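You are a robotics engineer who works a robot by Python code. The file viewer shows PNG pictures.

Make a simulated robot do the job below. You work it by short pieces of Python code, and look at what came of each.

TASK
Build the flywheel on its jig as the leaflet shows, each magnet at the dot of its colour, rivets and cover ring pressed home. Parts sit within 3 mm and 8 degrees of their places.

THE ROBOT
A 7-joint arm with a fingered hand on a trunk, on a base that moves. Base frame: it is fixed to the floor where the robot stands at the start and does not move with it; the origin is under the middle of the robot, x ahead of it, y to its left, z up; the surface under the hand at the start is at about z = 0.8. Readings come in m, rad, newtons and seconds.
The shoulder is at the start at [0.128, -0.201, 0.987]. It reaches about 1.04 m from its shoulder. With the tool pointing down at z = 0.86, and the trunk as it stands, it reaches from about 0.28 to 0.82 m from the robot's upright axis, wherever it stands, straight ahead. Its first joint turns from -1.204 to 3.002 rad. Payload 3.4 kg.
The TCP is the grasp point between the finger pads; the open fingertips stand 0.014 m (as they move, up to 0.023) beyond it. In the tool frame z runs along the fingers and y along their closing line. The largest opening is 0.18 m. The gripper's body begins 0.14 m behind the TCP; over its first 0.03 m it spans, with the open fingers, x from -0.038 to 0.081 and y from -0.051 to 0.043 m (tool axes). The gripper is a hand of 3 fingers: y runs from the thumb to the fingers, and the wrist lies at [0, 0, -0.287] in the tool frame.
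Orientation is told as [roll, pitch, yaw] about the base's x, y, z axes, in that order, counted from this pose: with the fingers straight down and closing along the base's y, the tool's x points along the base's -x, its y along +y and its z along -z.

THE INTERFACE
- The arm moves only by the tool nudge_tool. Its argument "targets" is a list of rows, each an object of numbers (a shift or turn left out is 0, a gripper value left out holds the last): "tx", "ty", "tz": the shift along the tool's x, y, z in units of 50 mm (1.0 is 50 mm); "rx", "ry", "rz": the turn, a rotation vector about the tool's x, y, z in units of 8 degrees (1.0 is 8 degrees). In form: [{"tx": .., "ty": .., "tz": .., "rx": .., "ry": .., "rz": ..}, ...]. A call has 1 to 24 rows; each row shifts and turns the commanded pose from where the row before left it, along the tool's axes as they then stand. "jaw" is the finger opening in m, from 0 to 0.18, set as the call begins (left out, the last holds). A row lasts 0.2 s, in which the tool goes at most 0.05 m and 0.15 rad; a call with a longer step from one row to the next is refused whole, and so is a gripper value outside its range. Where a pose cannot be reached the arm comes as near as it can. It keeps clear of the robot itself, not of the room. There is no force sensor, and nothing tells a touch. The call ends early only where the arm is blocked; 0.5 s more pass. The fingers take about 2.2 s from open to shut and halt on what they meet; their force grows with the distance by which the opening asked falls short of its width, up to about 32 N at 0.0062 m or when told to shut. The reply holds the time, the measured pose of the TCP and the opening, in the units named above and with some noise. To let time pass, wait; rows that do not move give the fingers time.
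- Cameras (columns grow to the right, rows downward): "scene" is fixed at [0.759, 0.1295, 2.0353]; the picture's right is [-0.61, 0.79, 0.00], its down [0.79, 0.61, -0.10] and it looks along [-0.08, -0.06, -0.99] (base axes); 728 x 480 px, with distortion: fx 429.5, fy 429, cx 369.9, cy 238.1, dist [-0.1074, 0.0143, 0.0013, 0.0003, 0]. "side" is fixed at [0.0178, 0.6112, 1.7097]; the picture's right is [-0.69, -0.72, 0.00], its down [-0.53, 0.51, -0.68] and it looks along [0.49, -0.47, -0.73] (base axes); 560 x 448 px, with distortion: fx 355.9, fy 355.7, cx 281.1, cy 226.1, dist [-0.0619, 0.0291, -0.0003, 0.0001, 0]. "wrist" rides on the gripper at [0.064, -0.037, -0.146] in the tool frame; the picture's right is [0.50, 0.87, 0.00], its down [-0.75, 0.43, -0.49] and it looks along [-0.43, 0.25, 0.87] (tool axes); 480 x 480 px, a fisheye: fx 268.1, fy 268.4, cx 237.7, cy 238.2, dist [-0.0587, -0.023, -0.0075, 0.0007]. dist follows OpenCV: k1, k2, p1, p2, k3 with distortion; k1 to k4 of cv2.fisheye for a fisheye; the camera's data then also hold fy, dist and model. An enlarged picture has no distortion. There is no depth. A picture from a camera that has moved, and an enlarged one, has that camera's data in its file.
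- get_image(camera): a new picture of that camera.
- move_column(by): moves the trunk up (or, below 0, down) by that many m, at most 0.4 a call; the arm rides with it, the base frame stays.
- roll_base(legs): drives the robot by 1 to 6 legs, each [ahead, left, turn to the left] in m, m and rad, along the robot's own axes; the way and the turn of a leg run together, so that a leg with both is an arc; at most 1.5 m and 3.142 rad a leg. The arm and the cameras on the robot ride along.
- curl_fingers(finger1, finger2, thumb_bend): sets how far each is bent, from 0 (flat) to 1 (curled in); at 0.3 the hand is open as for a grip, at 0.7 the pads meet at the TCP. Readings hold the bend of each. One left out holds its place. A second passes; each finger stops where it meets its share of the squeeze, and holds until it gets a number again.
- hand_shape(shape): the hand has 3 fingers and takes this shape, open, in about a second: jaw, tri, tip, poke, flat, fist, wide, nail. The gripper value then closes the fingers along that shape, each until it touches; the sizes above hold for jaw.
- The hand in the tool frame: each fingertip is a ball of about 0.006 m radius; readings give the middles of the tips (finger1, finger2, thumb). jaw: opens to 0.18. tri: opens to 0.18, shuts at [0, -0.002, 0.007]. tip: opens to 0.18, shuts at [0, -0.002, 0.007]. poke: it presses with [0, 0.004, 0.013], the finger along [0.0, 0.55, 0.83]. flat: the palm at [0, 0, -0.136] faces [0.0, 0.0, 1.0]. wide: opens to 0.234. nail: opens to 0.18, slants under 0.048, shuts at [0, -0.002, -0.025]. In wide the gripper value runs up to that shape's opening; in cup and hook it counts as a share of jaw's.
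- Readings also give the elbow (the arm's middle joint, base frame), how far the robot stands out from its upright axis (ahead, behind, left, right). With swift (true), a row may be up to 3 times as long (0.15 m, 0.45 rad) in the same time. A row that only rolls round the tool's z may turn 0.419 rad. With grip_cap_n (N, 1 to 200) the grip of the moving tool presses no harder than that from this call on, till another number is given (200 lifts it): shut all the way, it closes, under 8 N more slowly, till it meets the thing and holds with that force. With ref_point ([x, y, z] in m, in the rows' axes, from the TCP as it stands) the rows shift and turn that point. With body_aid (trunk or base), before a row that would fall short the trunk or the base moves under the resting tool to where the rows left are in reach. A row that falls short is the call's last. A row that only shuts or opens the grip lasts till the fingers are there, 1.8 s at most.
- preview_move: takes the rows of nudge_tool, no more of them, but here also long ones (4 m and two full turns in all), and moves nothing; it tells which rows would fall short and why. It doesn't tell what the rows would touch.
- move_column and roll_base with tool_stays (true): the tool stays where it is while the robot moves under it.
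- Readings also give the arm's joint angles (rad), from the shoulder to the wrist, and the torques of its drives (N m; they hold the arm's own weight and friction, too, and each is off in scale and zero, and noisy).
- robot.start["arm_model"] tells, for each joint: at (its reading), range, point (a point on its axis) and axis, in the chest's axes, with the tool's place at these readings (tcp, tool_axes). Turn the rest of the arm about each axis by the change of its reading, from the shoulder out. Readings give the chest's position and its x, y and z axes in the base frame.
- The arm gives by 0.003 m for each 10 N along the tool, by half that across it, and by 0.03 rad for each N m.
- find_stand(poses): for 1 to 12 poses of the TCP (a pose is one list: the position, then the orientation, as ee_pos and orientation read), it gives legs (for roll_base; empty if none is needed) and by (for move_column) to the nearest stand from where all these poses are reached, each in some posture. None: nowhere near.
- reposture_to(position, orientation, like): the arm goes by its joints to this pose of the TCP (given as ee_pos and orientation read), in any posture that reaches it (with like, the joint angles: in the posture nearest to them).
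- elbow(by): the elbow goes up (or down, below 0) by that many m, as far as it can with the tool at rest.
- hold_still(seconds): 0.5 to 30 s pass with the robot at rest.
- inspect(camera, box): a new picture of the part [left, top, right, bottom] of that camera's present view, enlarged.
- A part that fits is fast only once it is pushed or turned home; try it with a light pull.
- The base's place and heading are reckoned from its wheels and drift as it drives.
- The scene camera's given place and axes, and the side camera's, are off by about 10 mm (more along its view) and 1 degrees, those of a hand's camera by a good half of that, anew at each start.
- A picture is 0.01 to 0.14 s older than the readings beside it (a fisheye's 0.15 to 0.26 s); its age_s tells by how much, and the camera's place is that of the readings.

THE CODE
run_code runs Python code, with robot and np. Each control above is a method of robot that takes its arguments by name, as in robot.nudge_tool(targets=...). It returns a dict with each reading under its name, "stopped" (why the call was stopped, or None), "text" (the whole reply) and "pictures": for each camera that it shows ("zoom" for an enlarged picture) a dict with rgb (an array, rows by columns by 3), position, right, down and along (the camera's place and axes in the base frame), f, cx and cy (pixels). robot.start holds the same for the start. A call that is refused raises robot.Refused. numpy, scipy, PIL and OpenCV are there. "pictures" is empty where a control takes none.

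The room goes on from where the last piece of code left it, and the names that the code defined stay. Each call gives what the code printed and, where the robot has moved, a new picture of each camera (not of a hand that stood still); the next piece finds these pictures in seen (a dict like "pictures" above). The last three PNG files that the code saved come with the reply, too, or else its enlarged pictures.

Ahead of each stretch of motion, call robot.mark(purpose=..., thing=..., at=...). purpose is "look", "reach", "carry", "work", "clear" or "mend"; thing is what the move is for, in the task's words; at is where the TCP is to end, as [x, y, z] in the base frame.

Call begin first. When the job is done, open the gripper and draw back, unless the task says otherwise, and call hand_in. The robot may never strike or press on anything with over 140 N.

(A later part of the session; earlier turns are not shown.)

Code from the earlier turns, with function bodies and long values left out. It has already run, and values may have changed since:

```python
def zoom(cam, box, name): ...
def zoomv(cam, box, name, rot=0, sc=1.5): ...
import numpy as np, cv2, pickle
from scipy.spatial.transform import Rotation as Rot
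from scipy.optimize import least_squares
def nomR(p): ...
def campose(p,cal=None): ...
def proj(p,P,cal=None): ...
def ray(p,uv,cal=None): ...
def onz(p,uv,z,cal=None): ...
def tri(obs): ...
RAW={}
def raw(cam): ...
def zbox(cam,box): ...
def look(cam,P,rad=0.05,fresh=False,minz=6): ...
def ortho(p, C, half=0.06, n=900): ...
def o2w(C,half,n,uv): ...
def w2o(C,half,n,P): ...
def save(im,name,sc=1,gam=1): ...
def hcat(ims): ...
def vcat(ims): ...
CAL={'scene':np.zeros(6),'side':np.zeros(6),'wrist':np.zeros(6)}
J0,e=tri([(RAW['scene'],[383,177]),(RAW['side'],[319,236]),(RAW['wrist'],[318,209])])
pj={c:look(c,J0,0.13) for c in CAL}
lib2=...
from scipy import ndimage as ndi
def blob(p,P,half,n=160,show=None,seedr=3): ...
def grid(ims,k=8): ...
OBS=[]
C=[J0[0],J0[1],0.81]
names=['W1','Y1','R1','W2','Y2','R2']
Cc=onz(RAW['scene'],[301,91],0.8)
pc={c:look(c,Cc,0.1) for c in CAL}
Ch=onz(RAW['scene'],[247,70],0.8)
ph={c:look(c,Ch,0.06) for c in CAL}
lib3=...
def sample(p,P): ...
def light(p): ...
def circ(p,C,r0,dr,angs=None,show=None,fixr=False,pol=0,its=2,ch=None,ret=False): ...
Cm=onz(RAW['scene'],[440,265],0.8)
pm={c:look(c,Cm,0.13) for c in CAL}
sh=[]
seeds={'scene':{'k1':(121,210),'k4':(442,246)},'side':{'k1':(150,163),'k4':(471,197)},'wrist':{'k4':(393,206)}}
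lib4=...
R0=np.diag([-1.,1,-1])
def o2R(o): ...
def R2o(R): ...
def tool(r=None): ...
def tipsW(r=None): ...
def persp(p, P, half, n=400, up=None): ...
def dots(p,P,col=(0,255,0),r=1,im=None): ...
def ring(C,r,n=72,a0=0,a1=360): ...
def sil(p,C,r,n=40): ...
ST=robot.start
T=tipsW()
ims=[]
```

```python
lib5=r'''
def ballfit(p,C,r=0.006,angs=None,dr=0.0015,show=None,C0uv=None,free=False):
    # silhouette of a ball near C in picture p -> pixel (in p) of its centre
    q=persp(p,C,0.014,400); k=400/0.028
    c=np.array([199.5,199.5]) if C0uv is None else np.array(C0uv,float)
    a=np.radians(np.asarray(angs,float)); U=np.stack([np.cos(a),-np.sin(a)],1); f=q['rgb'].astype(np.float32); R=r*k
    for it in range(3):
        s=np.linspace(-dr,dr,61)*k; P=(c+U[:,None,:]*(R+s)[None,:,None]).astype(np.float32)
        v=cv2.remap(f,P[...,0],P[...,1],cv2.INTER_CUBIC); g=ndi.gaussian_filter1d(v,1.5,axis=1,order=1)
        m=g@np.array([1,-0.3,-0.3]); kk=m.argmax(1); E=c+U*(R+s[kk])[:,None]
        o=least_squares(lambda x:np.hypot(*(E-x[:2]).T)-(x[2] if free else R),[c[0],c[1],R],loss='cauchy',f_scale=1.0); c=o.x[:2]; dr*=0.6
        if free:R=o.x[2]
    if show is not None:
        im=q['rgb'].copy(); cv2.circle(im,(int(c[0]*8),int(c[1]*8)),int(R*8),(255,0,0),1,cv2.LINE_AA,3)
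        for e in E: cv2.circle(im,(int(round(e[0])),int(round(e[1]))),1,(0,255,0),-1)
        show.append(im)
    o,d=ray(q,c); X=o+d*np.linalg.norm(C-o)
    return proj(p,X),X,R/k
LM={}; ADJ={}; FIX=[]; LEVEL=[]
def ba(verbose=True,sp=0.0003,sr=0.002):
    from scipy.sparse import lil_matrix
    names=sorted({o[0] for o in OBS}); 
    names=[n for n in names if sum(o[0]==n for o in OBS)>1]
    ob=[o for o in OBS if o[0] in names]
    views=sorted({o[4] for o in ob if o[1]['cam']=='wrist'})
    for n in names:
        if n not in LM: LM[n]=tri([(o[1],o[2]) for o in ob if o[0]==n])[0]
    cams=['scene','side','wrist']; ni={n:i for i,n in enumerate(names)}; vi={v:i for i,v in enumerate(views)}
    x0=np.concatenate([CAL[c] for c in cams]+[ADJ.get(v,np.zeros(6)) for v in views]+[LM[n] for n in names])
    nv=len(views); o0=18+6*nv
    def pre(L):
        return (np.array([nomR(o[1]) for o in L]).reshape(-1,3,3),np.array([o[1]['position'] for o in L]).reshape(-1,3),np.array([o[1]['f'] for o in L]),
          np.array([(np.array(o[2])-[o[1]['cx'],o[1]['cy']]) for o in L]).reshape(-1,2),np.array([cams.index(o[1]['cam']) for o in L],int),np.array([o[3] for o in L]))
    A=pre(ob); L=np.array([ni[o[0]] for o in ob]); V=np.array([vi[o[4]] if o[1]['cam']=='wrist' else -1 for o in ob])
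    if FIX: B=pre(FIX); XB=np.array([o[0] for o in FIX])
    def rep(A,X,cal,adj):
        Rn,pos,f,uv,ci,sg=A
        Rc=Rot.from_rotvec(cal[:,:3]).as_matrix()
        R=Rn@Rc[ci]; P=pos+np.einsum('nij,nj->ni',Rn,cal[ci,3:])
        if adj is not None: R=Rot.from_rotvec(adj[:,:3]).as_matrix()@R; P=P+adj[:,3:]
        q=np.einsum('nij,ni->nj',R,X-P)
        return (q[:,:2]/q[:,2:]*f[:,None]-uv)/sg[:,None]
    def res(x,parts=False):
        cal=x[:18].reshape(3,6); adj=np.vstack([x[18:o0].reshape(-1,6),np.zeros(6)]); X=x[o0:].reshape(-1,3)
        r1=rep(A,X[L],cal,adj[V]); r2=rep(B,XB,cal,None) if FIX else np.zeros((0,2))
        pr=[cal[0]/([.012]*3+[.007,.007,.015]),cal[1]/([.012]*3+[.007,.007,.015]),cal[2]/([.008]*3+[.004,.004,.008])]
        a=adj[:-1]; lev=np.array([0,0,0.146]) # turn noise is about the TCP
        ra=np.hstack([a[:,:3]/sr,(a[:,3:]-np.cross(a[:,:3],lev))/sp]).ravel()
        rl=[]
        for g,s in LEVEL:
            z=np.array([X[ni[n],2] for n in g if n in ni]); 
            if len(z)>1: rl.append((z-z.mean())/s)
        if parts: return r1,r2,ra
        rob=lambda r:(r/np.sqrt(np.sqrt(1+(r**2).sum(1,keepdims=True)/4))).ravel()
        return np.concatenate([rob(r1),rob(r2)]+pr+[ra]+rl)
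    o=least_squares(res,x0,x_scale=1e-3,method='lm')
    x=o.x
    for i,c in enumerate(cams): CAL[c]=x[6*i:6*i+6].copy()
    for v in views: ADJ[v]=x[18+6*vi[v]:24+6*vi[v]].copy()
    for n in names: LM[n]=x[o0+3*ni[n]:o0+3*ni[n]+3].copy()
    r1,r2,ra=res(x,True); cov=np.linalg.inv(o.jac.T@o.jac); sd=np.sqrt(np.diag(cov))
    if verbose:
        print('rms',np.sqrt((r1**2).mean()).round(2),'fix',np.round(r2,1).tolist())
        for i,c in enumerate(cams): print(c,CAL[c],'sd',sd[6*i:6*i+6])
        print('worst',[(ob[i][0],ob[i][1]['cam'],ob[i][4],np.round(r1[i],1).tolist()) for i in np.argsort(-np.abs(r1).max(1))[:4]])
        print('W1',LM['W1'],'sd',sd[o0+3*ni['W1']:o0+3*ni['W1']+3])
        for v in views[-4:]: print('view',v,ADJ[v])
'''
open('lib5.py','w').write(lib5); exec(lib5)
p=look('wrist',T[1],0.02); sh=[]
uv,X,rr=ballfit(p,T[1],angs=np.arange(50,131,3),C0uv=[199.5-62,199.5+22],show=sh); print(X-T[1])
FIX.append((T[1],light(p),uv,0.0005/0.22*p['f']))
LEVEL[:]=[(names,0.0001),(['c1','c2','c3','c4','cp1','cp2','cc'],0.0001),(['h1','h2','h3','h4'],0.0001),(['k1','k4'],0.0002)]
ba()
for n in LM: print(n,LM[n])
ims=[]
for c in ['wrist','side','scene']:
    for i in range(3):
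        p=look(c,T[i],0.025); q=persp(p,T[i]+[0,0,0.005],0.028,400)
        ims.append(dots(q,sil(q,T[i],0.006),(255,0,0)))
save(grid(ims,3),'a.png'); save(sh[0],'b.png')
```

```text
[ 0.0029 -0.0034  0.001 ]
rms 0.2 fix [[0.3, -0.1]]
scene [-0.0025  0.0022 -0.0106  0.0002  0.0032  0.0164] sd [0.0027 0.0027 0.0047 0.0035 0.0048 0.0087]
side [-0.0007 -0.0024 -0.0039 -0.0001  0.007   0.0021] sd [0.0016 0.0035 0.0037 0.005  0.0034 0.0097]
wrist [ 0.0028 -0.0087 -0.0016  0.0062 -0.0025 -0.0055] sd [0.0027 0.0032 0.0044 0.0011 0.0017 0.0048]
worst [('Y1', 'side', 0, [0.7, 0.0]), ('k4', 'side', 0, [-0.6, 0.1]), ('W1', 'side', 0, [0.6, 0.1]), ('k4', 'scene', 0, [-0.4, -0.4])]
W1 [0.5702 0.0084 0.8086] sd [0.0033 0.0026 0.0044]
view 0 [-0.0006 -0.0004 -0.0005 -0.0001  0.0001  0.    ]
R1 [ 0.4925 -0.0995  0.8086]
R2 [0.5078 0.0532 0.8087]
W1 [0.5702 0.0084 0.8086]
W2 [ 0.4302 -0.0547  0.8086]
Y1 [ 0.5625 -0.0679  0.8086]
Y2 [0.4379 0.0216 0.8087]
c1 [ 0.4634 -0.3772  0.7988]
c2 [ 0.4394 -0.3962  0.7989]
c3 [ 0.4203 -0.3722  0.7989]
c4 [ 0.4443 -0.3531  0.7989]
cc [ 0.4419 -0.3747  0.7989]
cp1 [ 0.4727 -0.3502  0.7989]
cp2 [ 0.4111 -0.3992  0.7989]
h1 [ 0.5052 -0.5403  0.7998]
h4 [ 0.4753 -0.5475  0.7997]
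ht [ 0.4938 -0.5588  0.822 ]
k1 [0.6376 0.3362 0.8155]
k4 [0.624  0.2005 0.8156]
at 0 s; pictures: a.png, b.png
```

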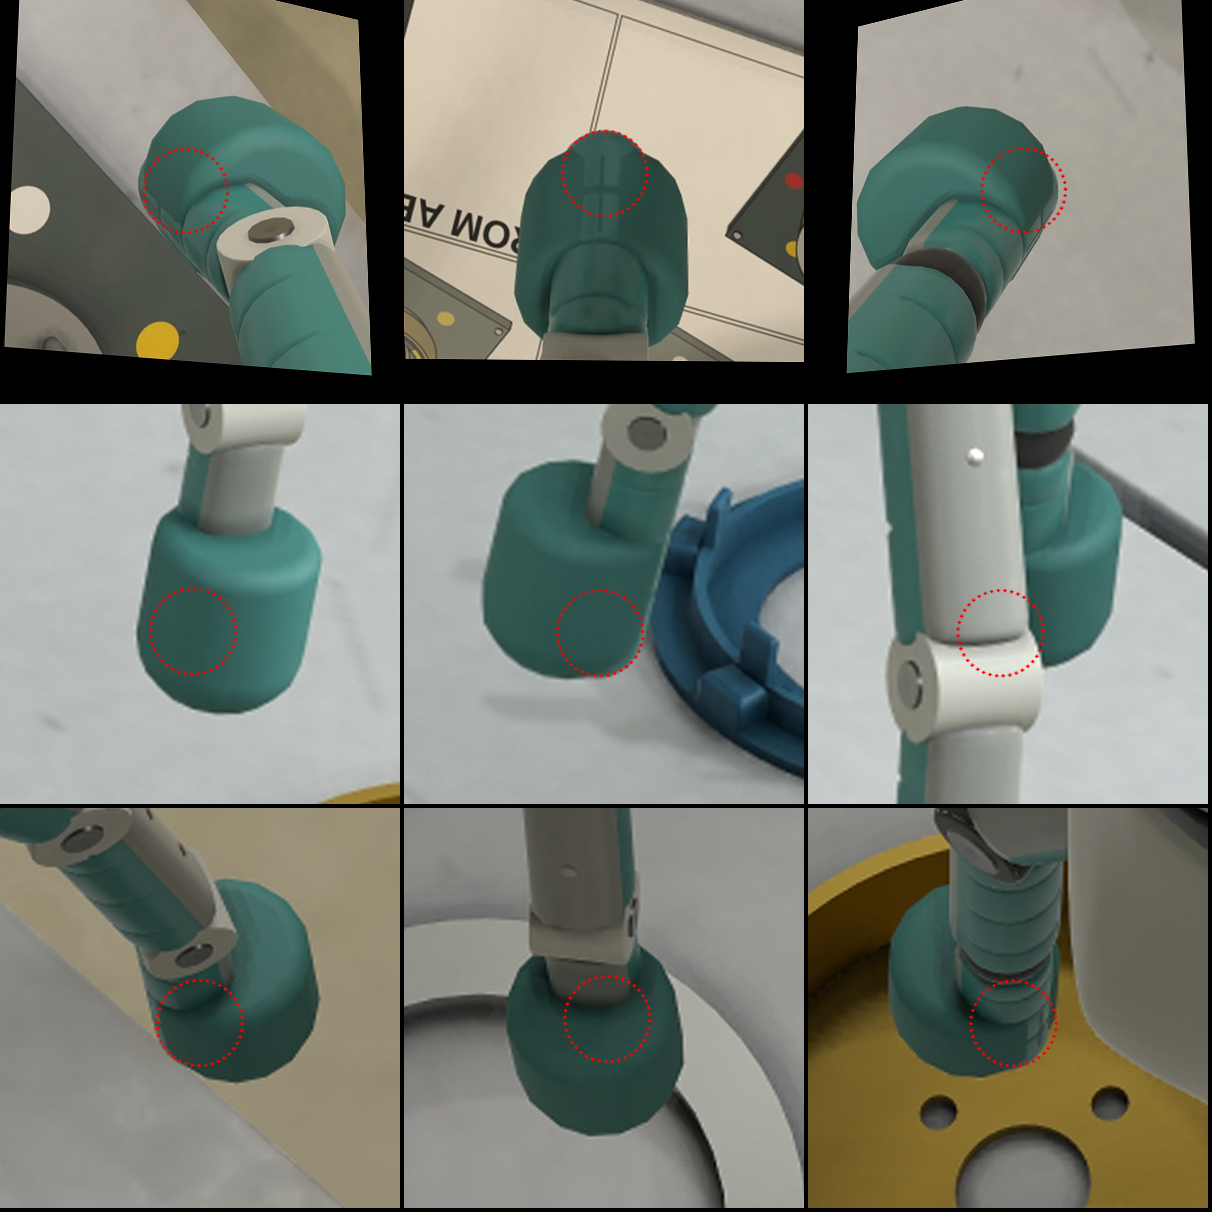

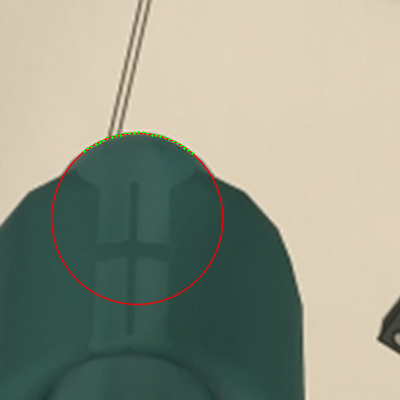

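```python
lib6=r'''
def circ3(ps,C,r0,dr,angs=None,show=None,pol=0,ch=None,n=2):
    C=np.array(C,float)
    for it in range(n):
        obs=[];rs=[];es=[]
        for i,p in enumerate(ps):
            c,r,e=circ(p,C,r0,dr,angs=None if angs is None else angs[i],pol=pol,ch=ch,show=show if it==n-1 else None); obs.append((p,proj(p,c))); rs.append(r); es.append(e)
        C,e=tri(obs); r0=float(np.mean(rs)); dr=max(dr*0.6,0.0008)
    return C,np.array(rs),np.array(e),np.array(es)
'''
open('lib6.py','w').write(lib6); exec(lib6)
J=np.mean([LM[n] for n in names],0); print('J',J,[np.degrees(np.arctan2(*(LM[n]-J)[1::-1])).round(2) for n in names],[np.linalg.norm(LM[n]-J).round(5) for n in names])
sh=[]
pcs=[pc[c] for c in ['scene','side','wrist']]
cc=LM['cc']
# rim height by the wrist picture: centre must lie over cc
for z in [0.828,0.832,0.836]:
    for p in pcs:
        print(z,p['cam'],circ(p,[cc[0],cc[1],z],0.0595,0.003,ch=[-1,-0.3,1.3]))
save(hcat([ortho(p,[cc[0],cc[1],0.832],0.07,600) for p in pcs]),'a.png')
pj={c:look(c,J,0.06) for c in ['scene','side','wrist']}
print(circ3(list(pj.values()),J+[0,0,0.014],0.053,0.003,pol=-1,show=sh))
print(circ3(list(pj.values()),J+[0,0,0.014],0.028,0.003,pol=1,show=sh))
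save(grid(sh,3),'b.png')
save(hcat([persp(pj[c],J+[0,0,0.03],0.055,700,up=[0,0,1]) for c in ['side','wrist']]),'c.png')
```

```text
J [ 0.5002 -0.0232  0.8086] [np.float64(24.26), np.float64(-35.71), np.float64(-95.74), np.float64(-155.72), np.float64(144.3), np.float64(84.27)] [np.float64(0.07676), np.float64(0.07671), np.float64(0.07672), np.float64(0.07675), np.float64(0.07672), np.float64(0.07675)]
0.828 scene (array([ 0.4429, -0.3731,  0.828 ]), np.float64(0.05882468986767579), 8.228459538745306e-05)
0.828 side (array([ 0.4401, -0.3708,  0.828 ]), np.float64(0.059002641917004904), 0.00022193686272159105)
0.828 wrist (array([ 0.4416, -0.3731,  0.828 ]), np.float64(0.058257650210182046), 0.00015609256669707125)
0.832 scene (array([ 0.4424, -0.3717,  0.832 ]), np.float64(0.060005758982746786), 0.0005575052974804498)
0.832 side (array([ 0.4419, -0.3753,  0.832 ]), np.float64(0.058714416089608555), 0.0009987306815133004)
0.832 wrist (array([ 0.4413, -0.3716,  0.832 ]), np.float64(0.05769970189012176), 0.00016184170499873932)
0.836 scene (array([ 0.4415, -0.3751,  0.836 ]), np.float64(0.05891595120520178), 0.0008172939481030407)
0.836 side (array([ 0.4404, -0.3738,  0.836 ]), np.float64(0.0592323915590696), 0.0007900835286105204)
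0.836 wrist (array([ 0.4412, -0.3731,  0.836 ]), np.float64(0.059612432411941564), 0.000723005909264416)
(array([ 0.5001, -0.023 ,  0.8202]), array([0.0524, 0.0525, 0.0525]), array([0.0002, 0.0002, 0.0001]), array([0.    , 0.0001, 0.    ]))
(array([ 0.5001, -0.023 ,  0.8202]), array([0.0282, 0.0282, 0.0282]), array([0.0002, 0.0002, 0.0001]), array([0.    , 0.0001, 0.    ]))
at 0 s; pictures: a.png, b.png, c.png
```

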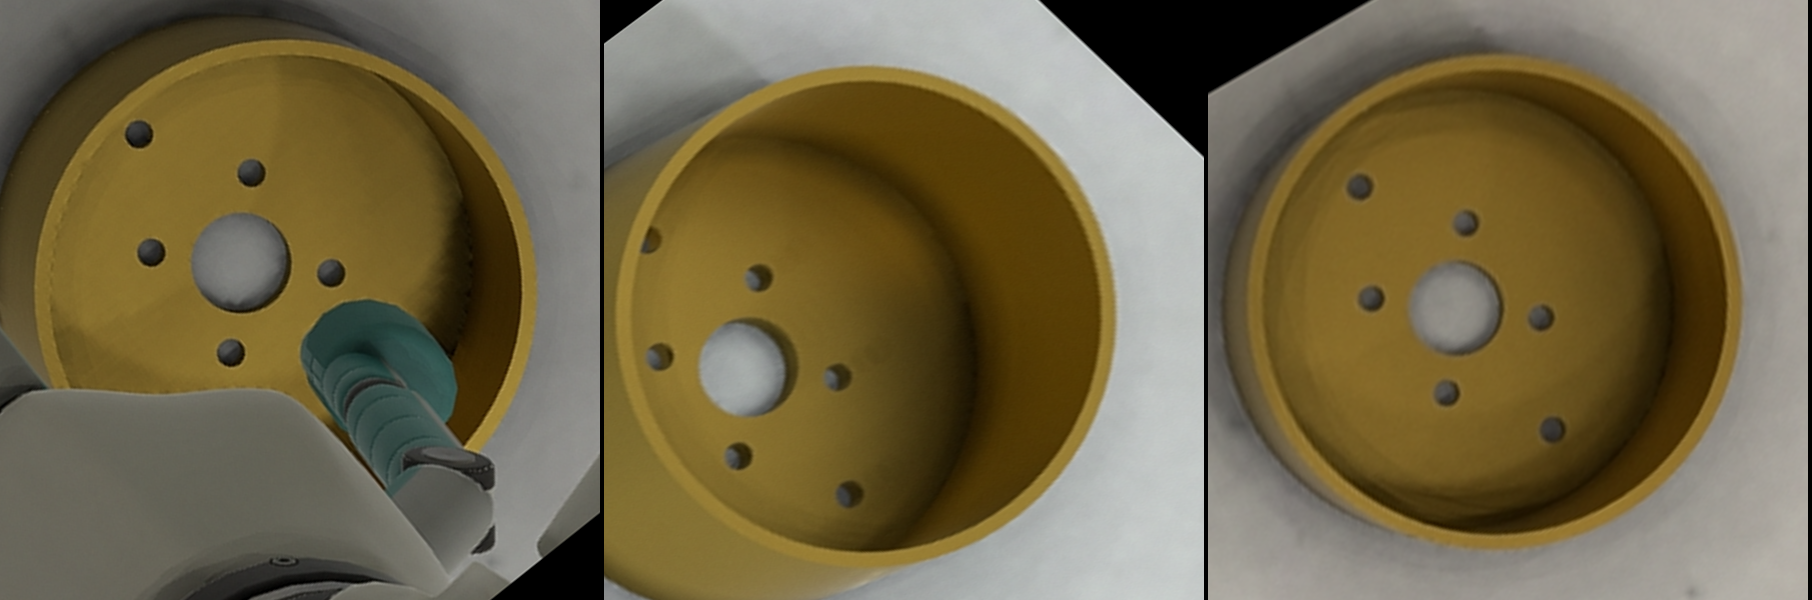

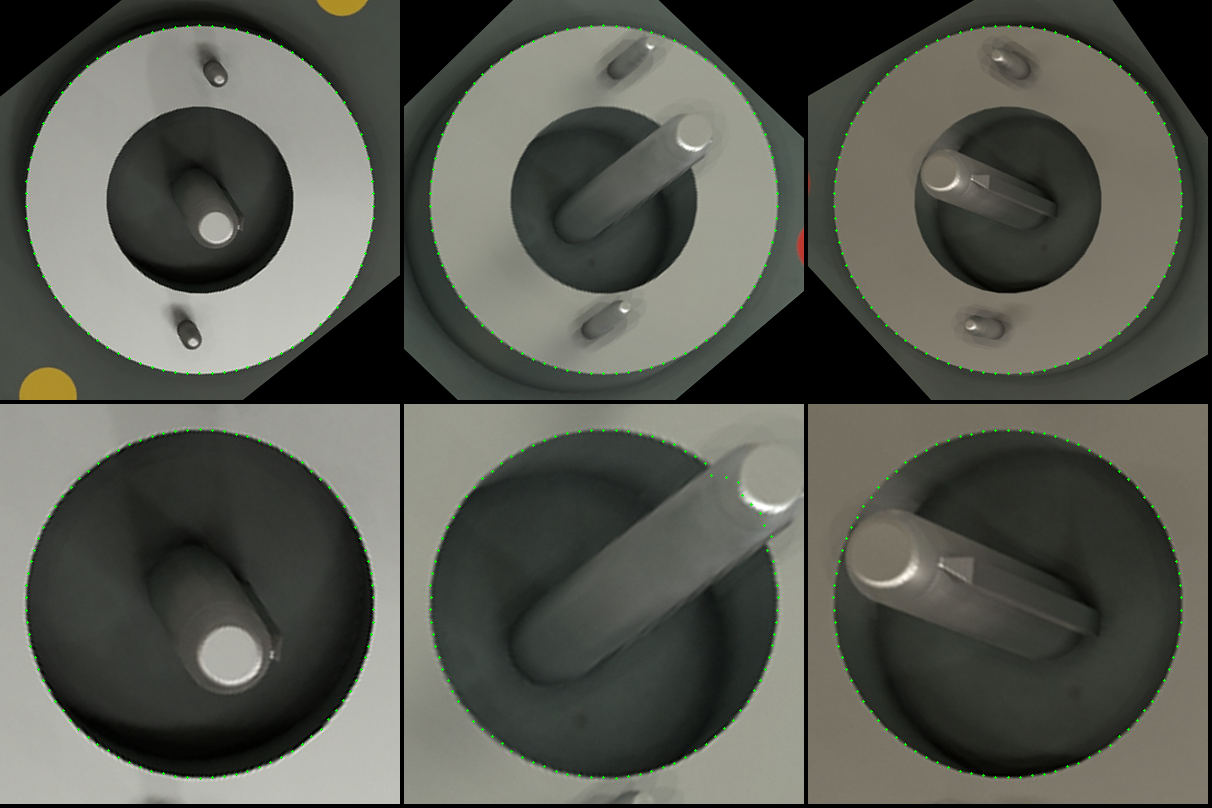

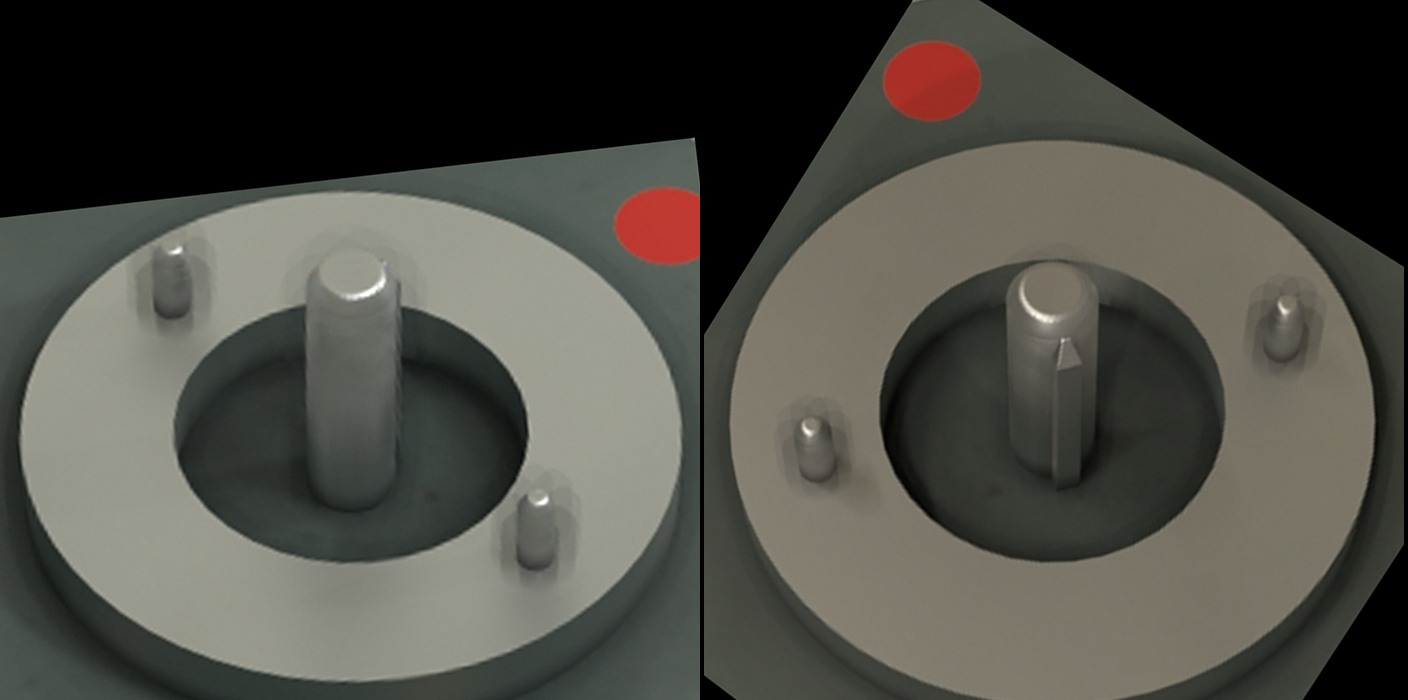

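```python
def pick(ps,Cs,half,n,uvs):
    return tri([(p,proj(p,o2w(Cs,half,n,uv))) for p,uv in zip(ps,uvs)])
ps=list(pj.values()); Cj=np.array([0.5001,-0.023,0.8202]); h=0.0525*1.15
print('spindle top',pick(ps,Cj,h,400,[(215.5,227.5),(290,132),(133,174)]))
print('pin tops',pick(ps,Cj,h,400,[(219,78),(247,43),(190,58)]),pick(ps,Cj,h,400,[(193,340),(221,307),(163,326)]))
print('cup rim',circ3(pcs,[cc[0],cc[1],0.832],0.0547,0.0015,pol=1))
Cb=onz(RAW['scene'],[208,147],0.8); print(Cb)
pb={c:look(c,Cb,0.06) for c in ['scene','side','wrist']}
save(np.power(hcat([ortho(pb[c],Cb,0.065,650) for c in pb])/255.,0.6).__mul__(255).astype(np.uint8),'a.png')
save(hcat([persp(pb[c],Cb,0.06,900,up=[0,0,1]) for c in ['scene','side']]),'b.png',gam=0.6)
Cr=onz(RAW['scene'],[319,157],0.8); print(Cr)
pr={c:look(c,Cr,0.065) for c in ['scene','side','wrist']}
save(hcat([ortho(pr[c],Cr,0.07,600) for c in pr]),'c.png')
```

```text
spindle top (array([ 0.4997, -0.0232,  0.8562]), [0.00011048685607199655, 0.00016510586602214692, 0.00017388898044775922])
pin tops (array([ 0.539 , -0.0272,  0.8337]), [0.000299716102750233, 0.00024958996616211335, 0.00044134514530791495]) (array([ 0.4607, -0.0194,  0.8337]), [0.000378105166153345, 0.00018672031160840946, 0.0003234073843307555])
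cup rim (array([ 0.4416, -0.3749,  0.8315]), array([0.055 , 0.0546, 0.0551]), array([0.0003, 0.0001, 0.0003]), array([0.0003, 0.0004, 0.0004]))
[ 0.7481 -0.4888  0.8   ]
[ 0.568  -0.2068  0.8   ]
at 0 s; pictures: a.png, b.png, c.png
```

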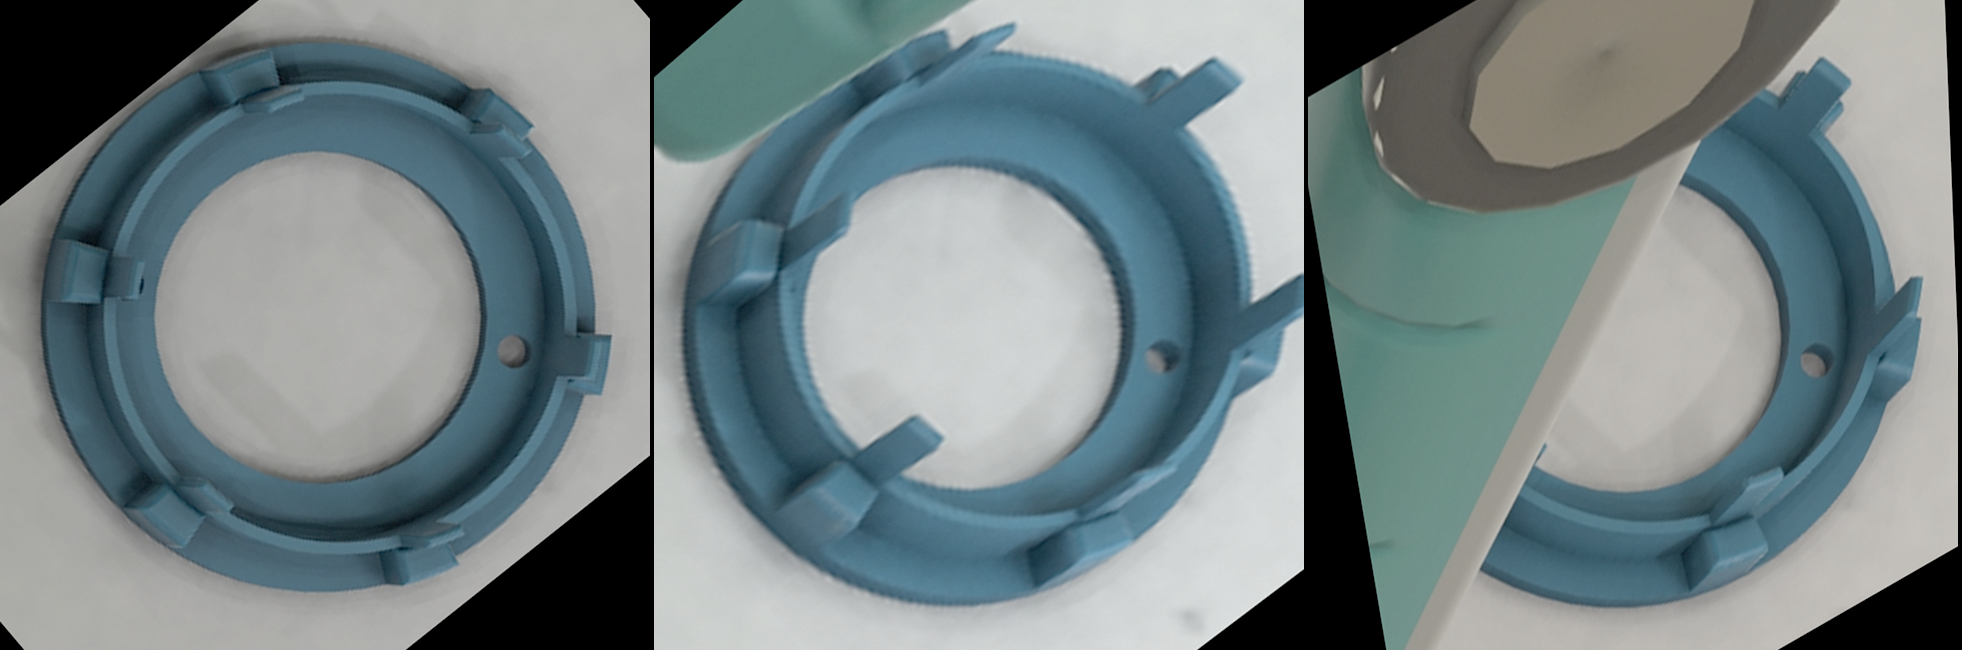

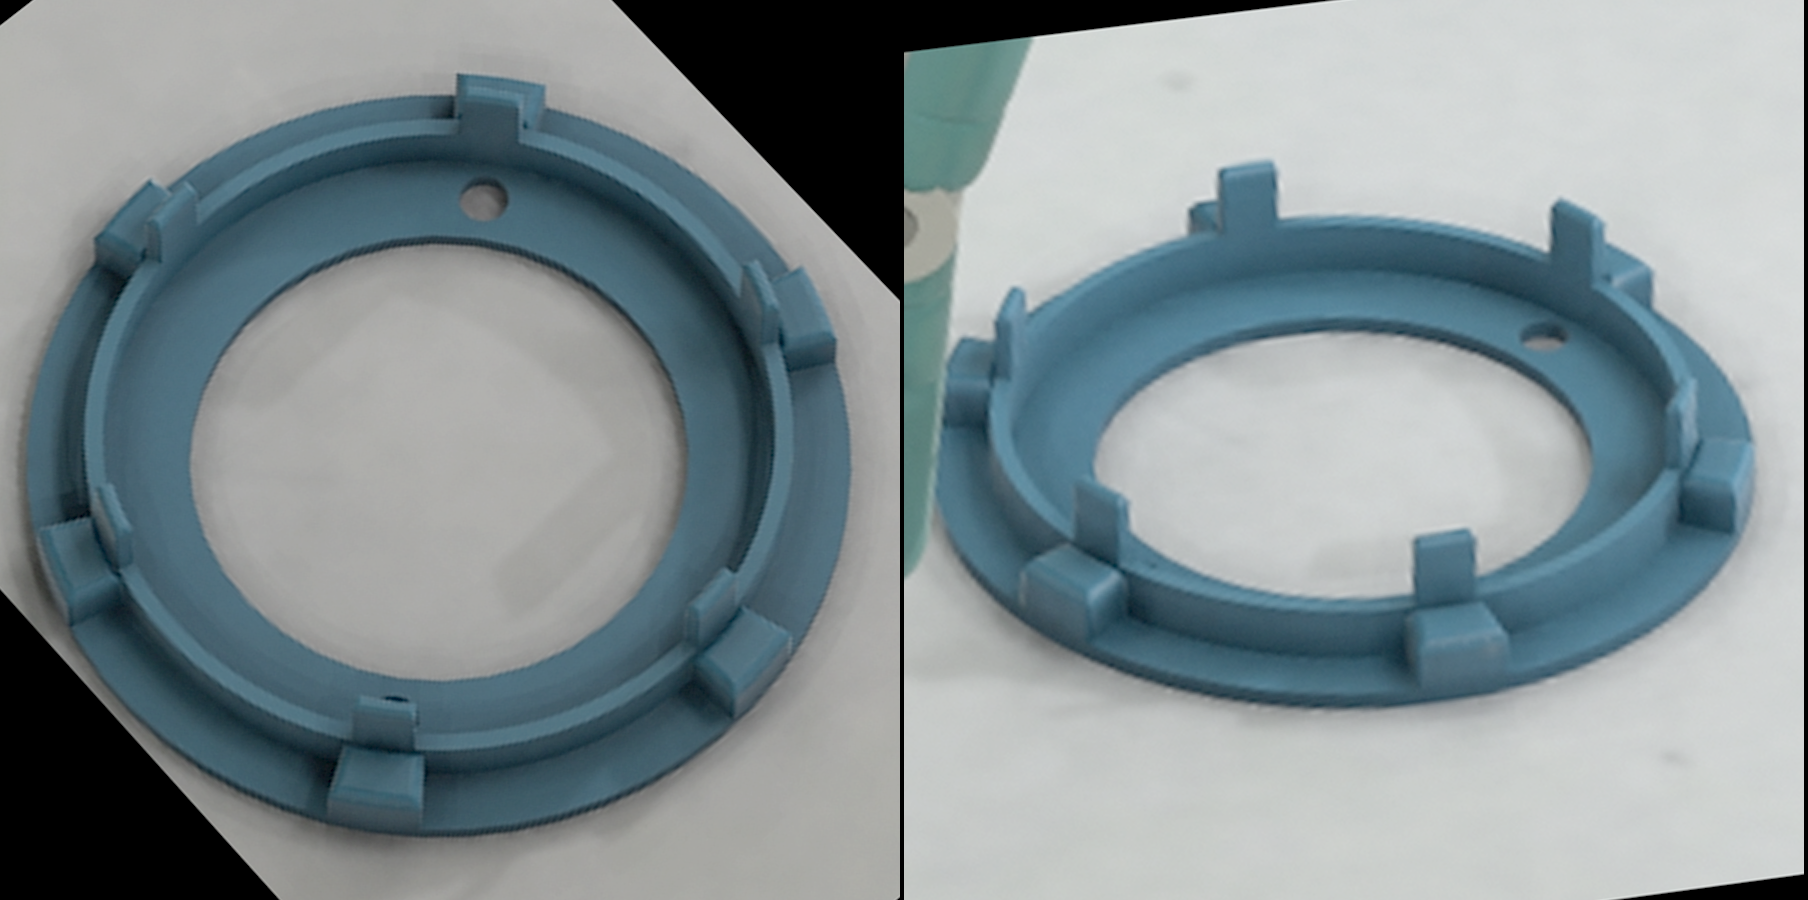

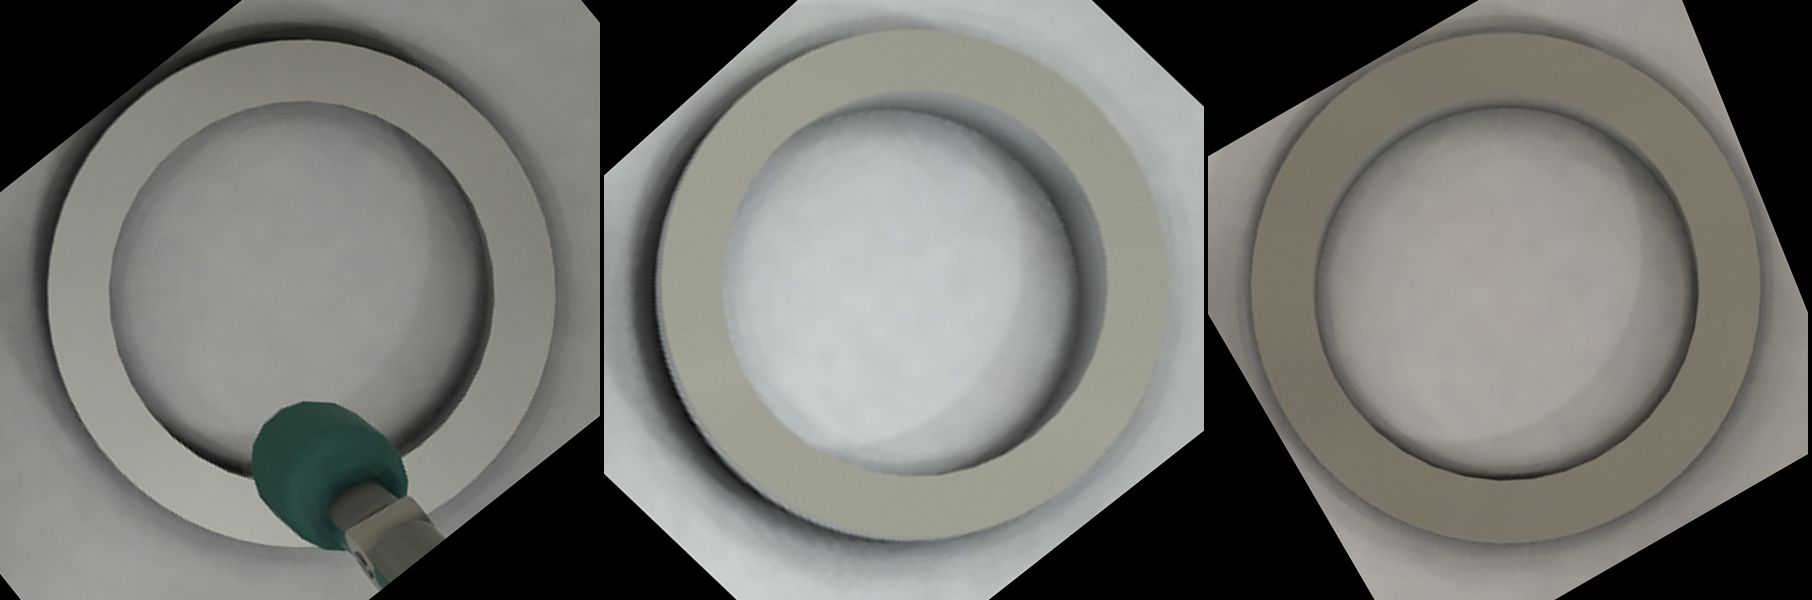

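```python
print('cover out',circ3(list(pr.values()),[0.5705,-0.207,0.8035],0.059,0.002))
print('cover in',circ3(list(pr.values()),[0.5705,-0.207,0.8035],0.0447,0.001))
Cbb=o2w(Cb,0.065,650,[318,316]); 
print('blue in',circ3(list(pb.values())[:2],Cbb,0.0327,0.0015,angs=[np.arange(90,270,3)+30*0,np.arange(0,180,3)+45],pol=-1))
print('blue hole',pick(list(pb.values()),Cb,0.065,650,[(513,351),(1163-654,357),(1816-1308,361)]))
px={'mW1':(457,201),'mY1':(483,211),'mR1':(506,227),'mR2':(445,257),'mY2':(485,257),'mW2':(510,290),
's1':(452,177),'s2':(454,191),'s3':(456,235),'s4':(477,240),'s5':(409,240),'s6':(477,385),'r1':(433,245),'r2':(430,269),'r3':(442,279),'r4':(448,298)}
PW={k:onz(RAW['scene'],v,0.81) for k,v in px.items()}
for k in PW: print(k,PW[k])
PZ={k:{c:look(c,PW[k],0.04) for c in ['scene','side']} for k in PW}
save(grid([ortho(PZ[k]['scene'],PW[k],0.035,400) for k in list(PW)[:6]]+[persp(PZ[k]['side'],PW[k],0.035,400,up=[0,0,1])['rgb'] for k in list(PW)[:6]],6)[:, :1212],'a.png',gam=0.7)
save(grid([ortho(PZ[k]['scene'],PW[k],0.035,400) for k in list(PW)[:6]]+[persp(PZ[k]['side'],PW[k],0.035,400,up=[0,0,1])['rgb'] for k in list(PW)[:6]],6)[:, 1212:],'b.png',gam=0.7)
save(grid([ortho(PZ[k]['scene'],PW[k],0.018,180) for k in list(PW)[6:]]+[persp(PZ[k]['side'],PW[k],0.018,180,up=[0,0,1])['rgb'] for k in list(PW)[6:]],10),'c.png',gam=0.8)
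```

```text
cover out (array([ 0.5699, -0.2065,  0.8025]), array([0.0591, 0.0597, 0.0591]), array([0., 0., 0.]), array([0.    , 0.0002, 0.0001]))
cover in (array([ 0.5698, -0.2065,  0.8029]), array([0.0448, 0.0448, 0.0445]), array([0.0002, 0.0002, 0.0002]), array([0.0001, 0.0001, 0.0001]))
blue in (array([ 0.7491, -0.4881,  0.7985]), array([0.0325, 0.0326]), array([0.0001, 0.0001]), array([0.0001, 0.0002]))
blue hole (array([ 0.7427, -0.5273,  0.7982]), [0.00014843271590993853, 0.00038104383140415084, 0.0005021401562577675])
mW1 [0.4236 0.1877 0.81  ]
mY1 [0.3997 0.2641 0.81  ]
mR1 [0.395  0.3444 0.81  ]
mR2 [0.5731 0.2582 0.81  ]
mY2 [0.502  0.3481 0.81  ]
mW2 [0.532  0.4612 0.81  ]
s1 [0.3764 0.1338 0.81  ]
s2 [0.4057 0.1633 0.81  ]
s3 [0.5038 0.2448 0.81  ]
s4 [0.4776 0.3007 0.81  ]
s5 [0.5985 0.1486 0.81  ]
s6 [0.7999 0.5481 0.81  ]
r1 [0.5674 0.2107 0.81  ]
r2 [0.6264 0.2455 0.81  ]
r3 [0.6276 0.2894 0.81  ]
r4 [0.6592 0.3352 0.81  ]
at 0 s; pictures: a.png, b.png, c.png
```

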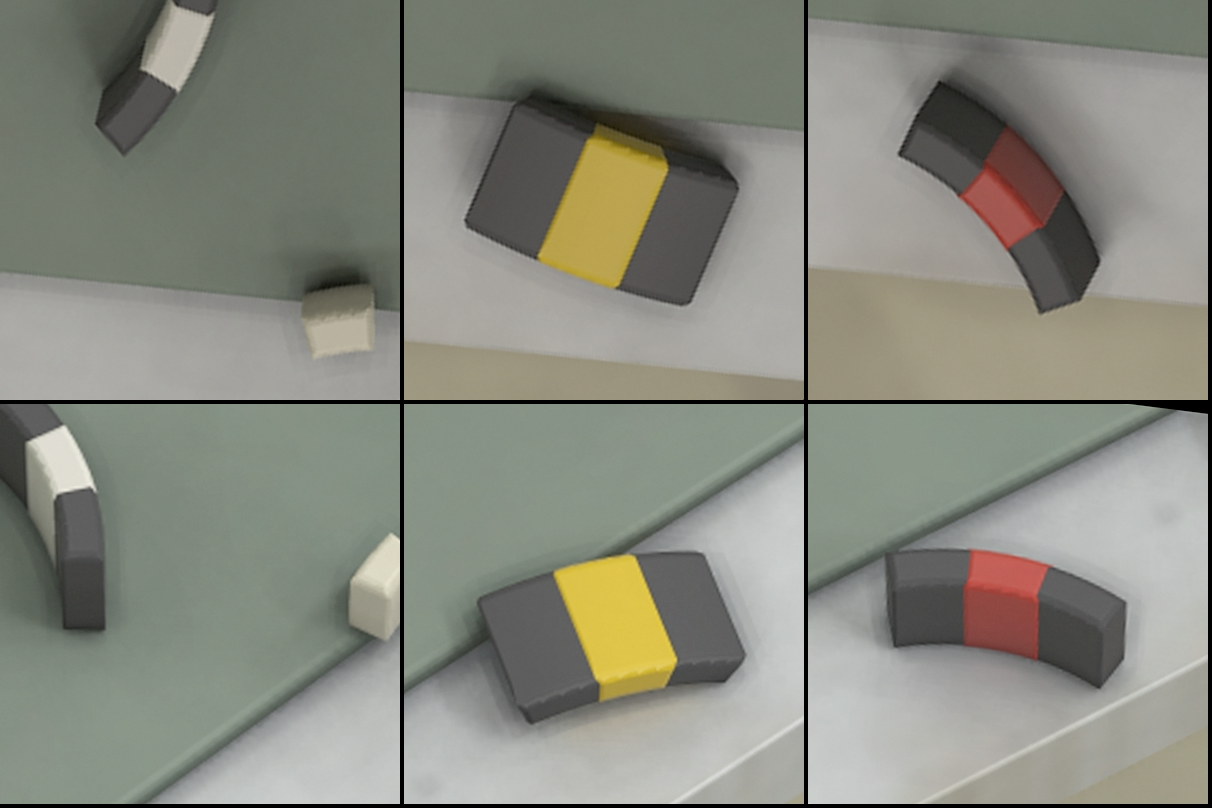

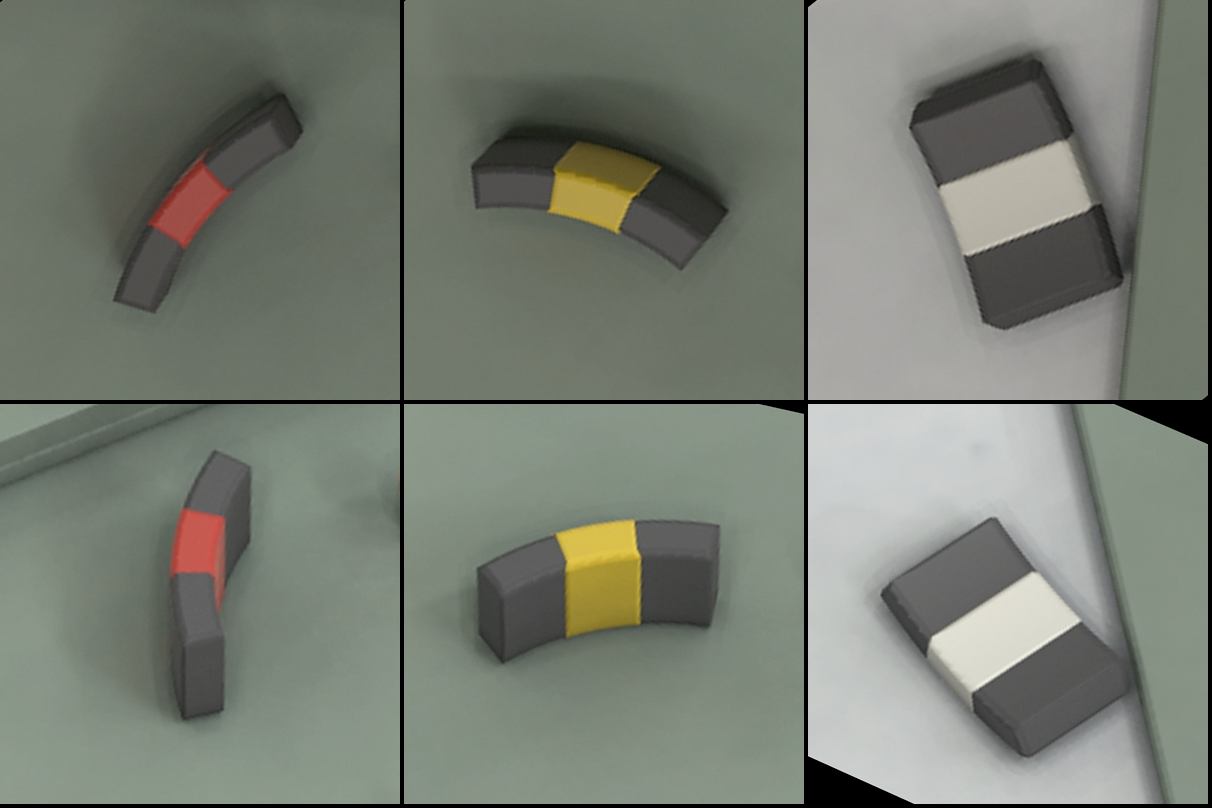

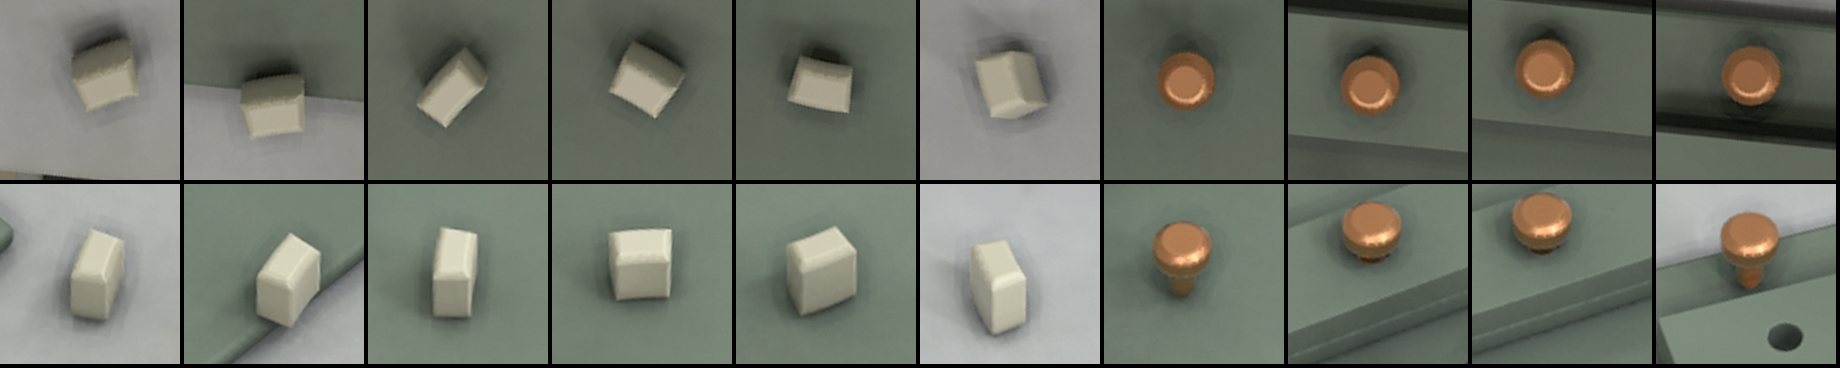

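```python
lib7=r'''
def Ry(deg,tilt=None):
    R=Rot.from_euler('z',deg,degrees=True).as_matrix()@R0
    return R if tilt is None else Rot.from_rotvec(np.radians(tilt)).as_matrix()@R
def yawof(R):
    M=R@R0.T; return np.degrees(np.arctan2(M[1,0]-M[0,1],M[0,0]+M[1,1]))
def densify(start,way,rnd=0.03):
    # way: list of (pos,R[,speed factor]); straight legs with rounded corners
    Ps=[np.array(start[1],float)];Qs=[Rot.from_matrix(start[0])];F=[1.0];K=[0]
    for w in way:
        p=np.array(w[0],float); q=Rot.from_matrix(w[1]); f=w[2] if len(w)>2 else 1.0
        rv=(Qs[-1].inv()*q).as_rotvec(); p0=Ps[-1]; q0=Qs[-1]
        n=int(max(np.linalg.norm(p-p0)/0.001,np.linalg.norm(rv)/0.004,2))
        for s in np.arange(1,n+1)/n: Ps.append(p0+(p-p0)*s); Qs.append(q0*Rot.from_rotvec(rv*s)); F.append(f)
        K.append(len(Ps)-1)
    Ps=np.array(Ps); P2=Ps.copy()
    for j in range(1,len(K)-1):
        m=int(min(rnd/0.001,(K[j]-K[j-1])*0.45,(K[j+1]-K[j])*0.45))
        if m>1:
            s=np.linspace(0,1,2*m+1)[:,None]
            P2[K[j]-m:K[j]+m+1]=(1-s)**2*Ps[K[j]-m]+2*s*(1-s)*Ps[K[j]]+s**2*Ps[K[j]+m]
    return P2,Rot.concatenate(Qs),np.array(F)
def plan(start,way,v=0.046,w=0.14,rnd=0.03,acc=2.0,nmin=1):
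    P,Q,F=densify(start,way,rnd)
    dp=np.linalg.norm(np.diff(P,axis=0),axis=1); dr=(Q[:-1].inv()*Q[1:]).magnitude()
    ds=np.maximum(np.maximum(dp/v,dr/w),1e-9)
    sp=F[1:].copy(); a=1.0/acc
    u=0.0
    for i in range(len(ds)): u=min(sp[i],np.sqrt(u*u+2*a*ds[i])); sp[i]=u
    u=0.0
    for i in range(len(ds)-1,-1,-1): u=min(sp[i],np.sqrt(u*u+2*a*ds[i])); sp[i]=u
    T=np.concatenate([[0],np.cumsum(ds/sp)]); n=max(int(np.ceil(T[-1]-1e-6)),nmin)
    out=[]
    for t in np.arange(1,n+1)/n*T[-1]:
        i=min(np.searchsorted(T,t,side='left'),len(T)-1); i=max(i,1); s=np.clip((t-T[i-1])/(T[i]-T[i-1]),0,1)
        out.append(((Q[i-1]*Rot.from_rotvec((Q[i-1].inv()*Q[i]).as_rotvec()*s)).as_matrix(),P[i-1]+(P[i]-P[i-1])*s))
    return out
def torows(start,poses):
    R,t=start; rows=[]
    for R2,t2 in poses:
        d=R.T@(t2-t)/0.05; r=Rot.from_matrix(R.T@R2).as_rotvec()/np.radians(8)
        rows.append(dict(tx=float(d[0]),ty=float(d[1]),tz=float(d[2]),rx=float(r[0]),ry=float(r[1]),rz=float(r[2]))); R,t=R2,t2
    return rows
LOG=[]
def upd(r,say=True):
    global ST,VIEW
    ST={k:v for k,v in r.items() if k!='pictures'}; RAW.pop('wrist',None); VIEW+=1; LOG.append((ST,CMD))
    R,t=tool()
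    if say:
        print('t=%.1f'%ST['clock'],'pos',t,'yaw %.2f'%yawof(R),'| err mm',np.round((t-CMD[1])*1000,1),'mrad',np.round(Rot.from_matrix(R@CMD[0].T).as_rotvec()*1000,1),'w',ST['gripper_width'],'stop',r.get('stopped'))
        print('   q',ST['joint angles'],'tips',np.round(np.array(ST['fingertips'])*1000,1).tolist(),'bend',ST['bend'])
    return r
def go(way,jaw=None,cap=None,pad=0,say=True,aid=None,**kw):
    global CMD
    poses=plan(CMD,way,**kw)+[(way[-1][1],np.array(way[-1][0],float))]*pad
    k=int(np.ceil(len(poses)/24)); n=int(np.ceil(len(poses)/k))
    for i in range(0,len(poses),n):
        ch=poses[i:i+n]; a=dict(targets=torows(CMD,ch))
        if i==0 and jaw is not None: a['jaw']=float(jaw)
        if i==0 and cap is not None: a['grip_cap_n']=cap
        if aid: a['body_aid']=aid
        r=robot.nudge_tool(**a); CMD=ch[-1]; upd(r,say and i+n>=len(poses))
        if r.get('stopped') or 'short' in r['text']: print(r['text']); break
    return r
def grip(jaw,cap=None,n=1):
    a=dict(targets=[dict(tx=0.0)]*n,jaw=float(jaw))
    if cap is not None: a['grip_cap_n']=cap
    return upd(robot.nudge_tool(**a))
def prev(way):
    r=robot.preview_move(targets=torows(CMD,[(w[1],np.array(w[0],float)) for w in way])); print(r['text']); return r
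def mark(purpose,thing,at): robot.mark(purpose=purpose,thing=thing,at=[float(x) for x in at])
'''
open('lib7.py','w').write(lib7); exec(lib7)
CMD=tool(); VIEW=0
cc=LM['cc']
r=prev([([cc[0],cc[1],0.93],Ry(60)),([cc[0],cc[1],0.818],Ry(60)),([cc[0],cc[1],0.9],Ry(60)),([0.5,-0.023,0.9],Ry(16)),([0.5,-0.023,0.84],Ry(16)),([0.5,-0.023,0.9],Ry(16)),([0.494,-0.559,0.9],Ry(0)),([0.494,-0.559,0.82],Ry(0)),([0.494,-0.559,0.9],Ry(0)),([0.5,-0.023,0.9],Ry(161)),([0.5,-0.023,0.85],Ry(161))])
print(r.keys())
r=prev([([0.5,-0.023,0.9],Ry(161)),([0.659,0.335,0.9],Ry(161)),([0.659,0.335,0.82],Ry(161)),([0.53,0.46,0.82],Ry(161)),([0.376,0.134,0.82],Ry(161)),([0.749,-0.488,0.82],Ry(161))])
print(robot.find_stand(poses=[[0.8,0.548,0.82,0,0,2.5],[0.5,-0.023,0.87,0,0,2.5]])['text'])
```

```text
would fall short: row 7, 9, 10 (row 7: joint 1, 6 at its end (1 is at the shoulder); short by 0.037 m and 0.017 rad; another posture of the arm reaches the last pose; with body_aid the robot looks for a place from which the rows are in reach)
fingertips at the last pose, as now bent (base frame): [[0.562, -0.094, 0.846], [0.405, -0.04, 0.845], [0.53, 0.069, 0.846]]
dict_keys(['stopped', 'text', 'would fall short', 'fingertips at the last pose, as now bent (base frame)', 'pictures'])
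would fall short: row 2, 3, 4, 5 (row 2: joint 2 at its end (1 is at the shoulder); short by 0.066 m and 0.0 rad; another posture of the arm reaches the last pose; with body_aid the robot looks for a place from which the rows are in reach)
fingertips at the last pose, as now bent (base frame): [[0.811, -0.559, 0.816], [0.654, -0.504, 0.816], [0.779, -0.395, 0.816]]
legs: [[0.225, 0.3, 0.0], [0.0, 0.0, 0.262]]
by: 0.0
at 0 s; pictures: scene, wrist, side
```

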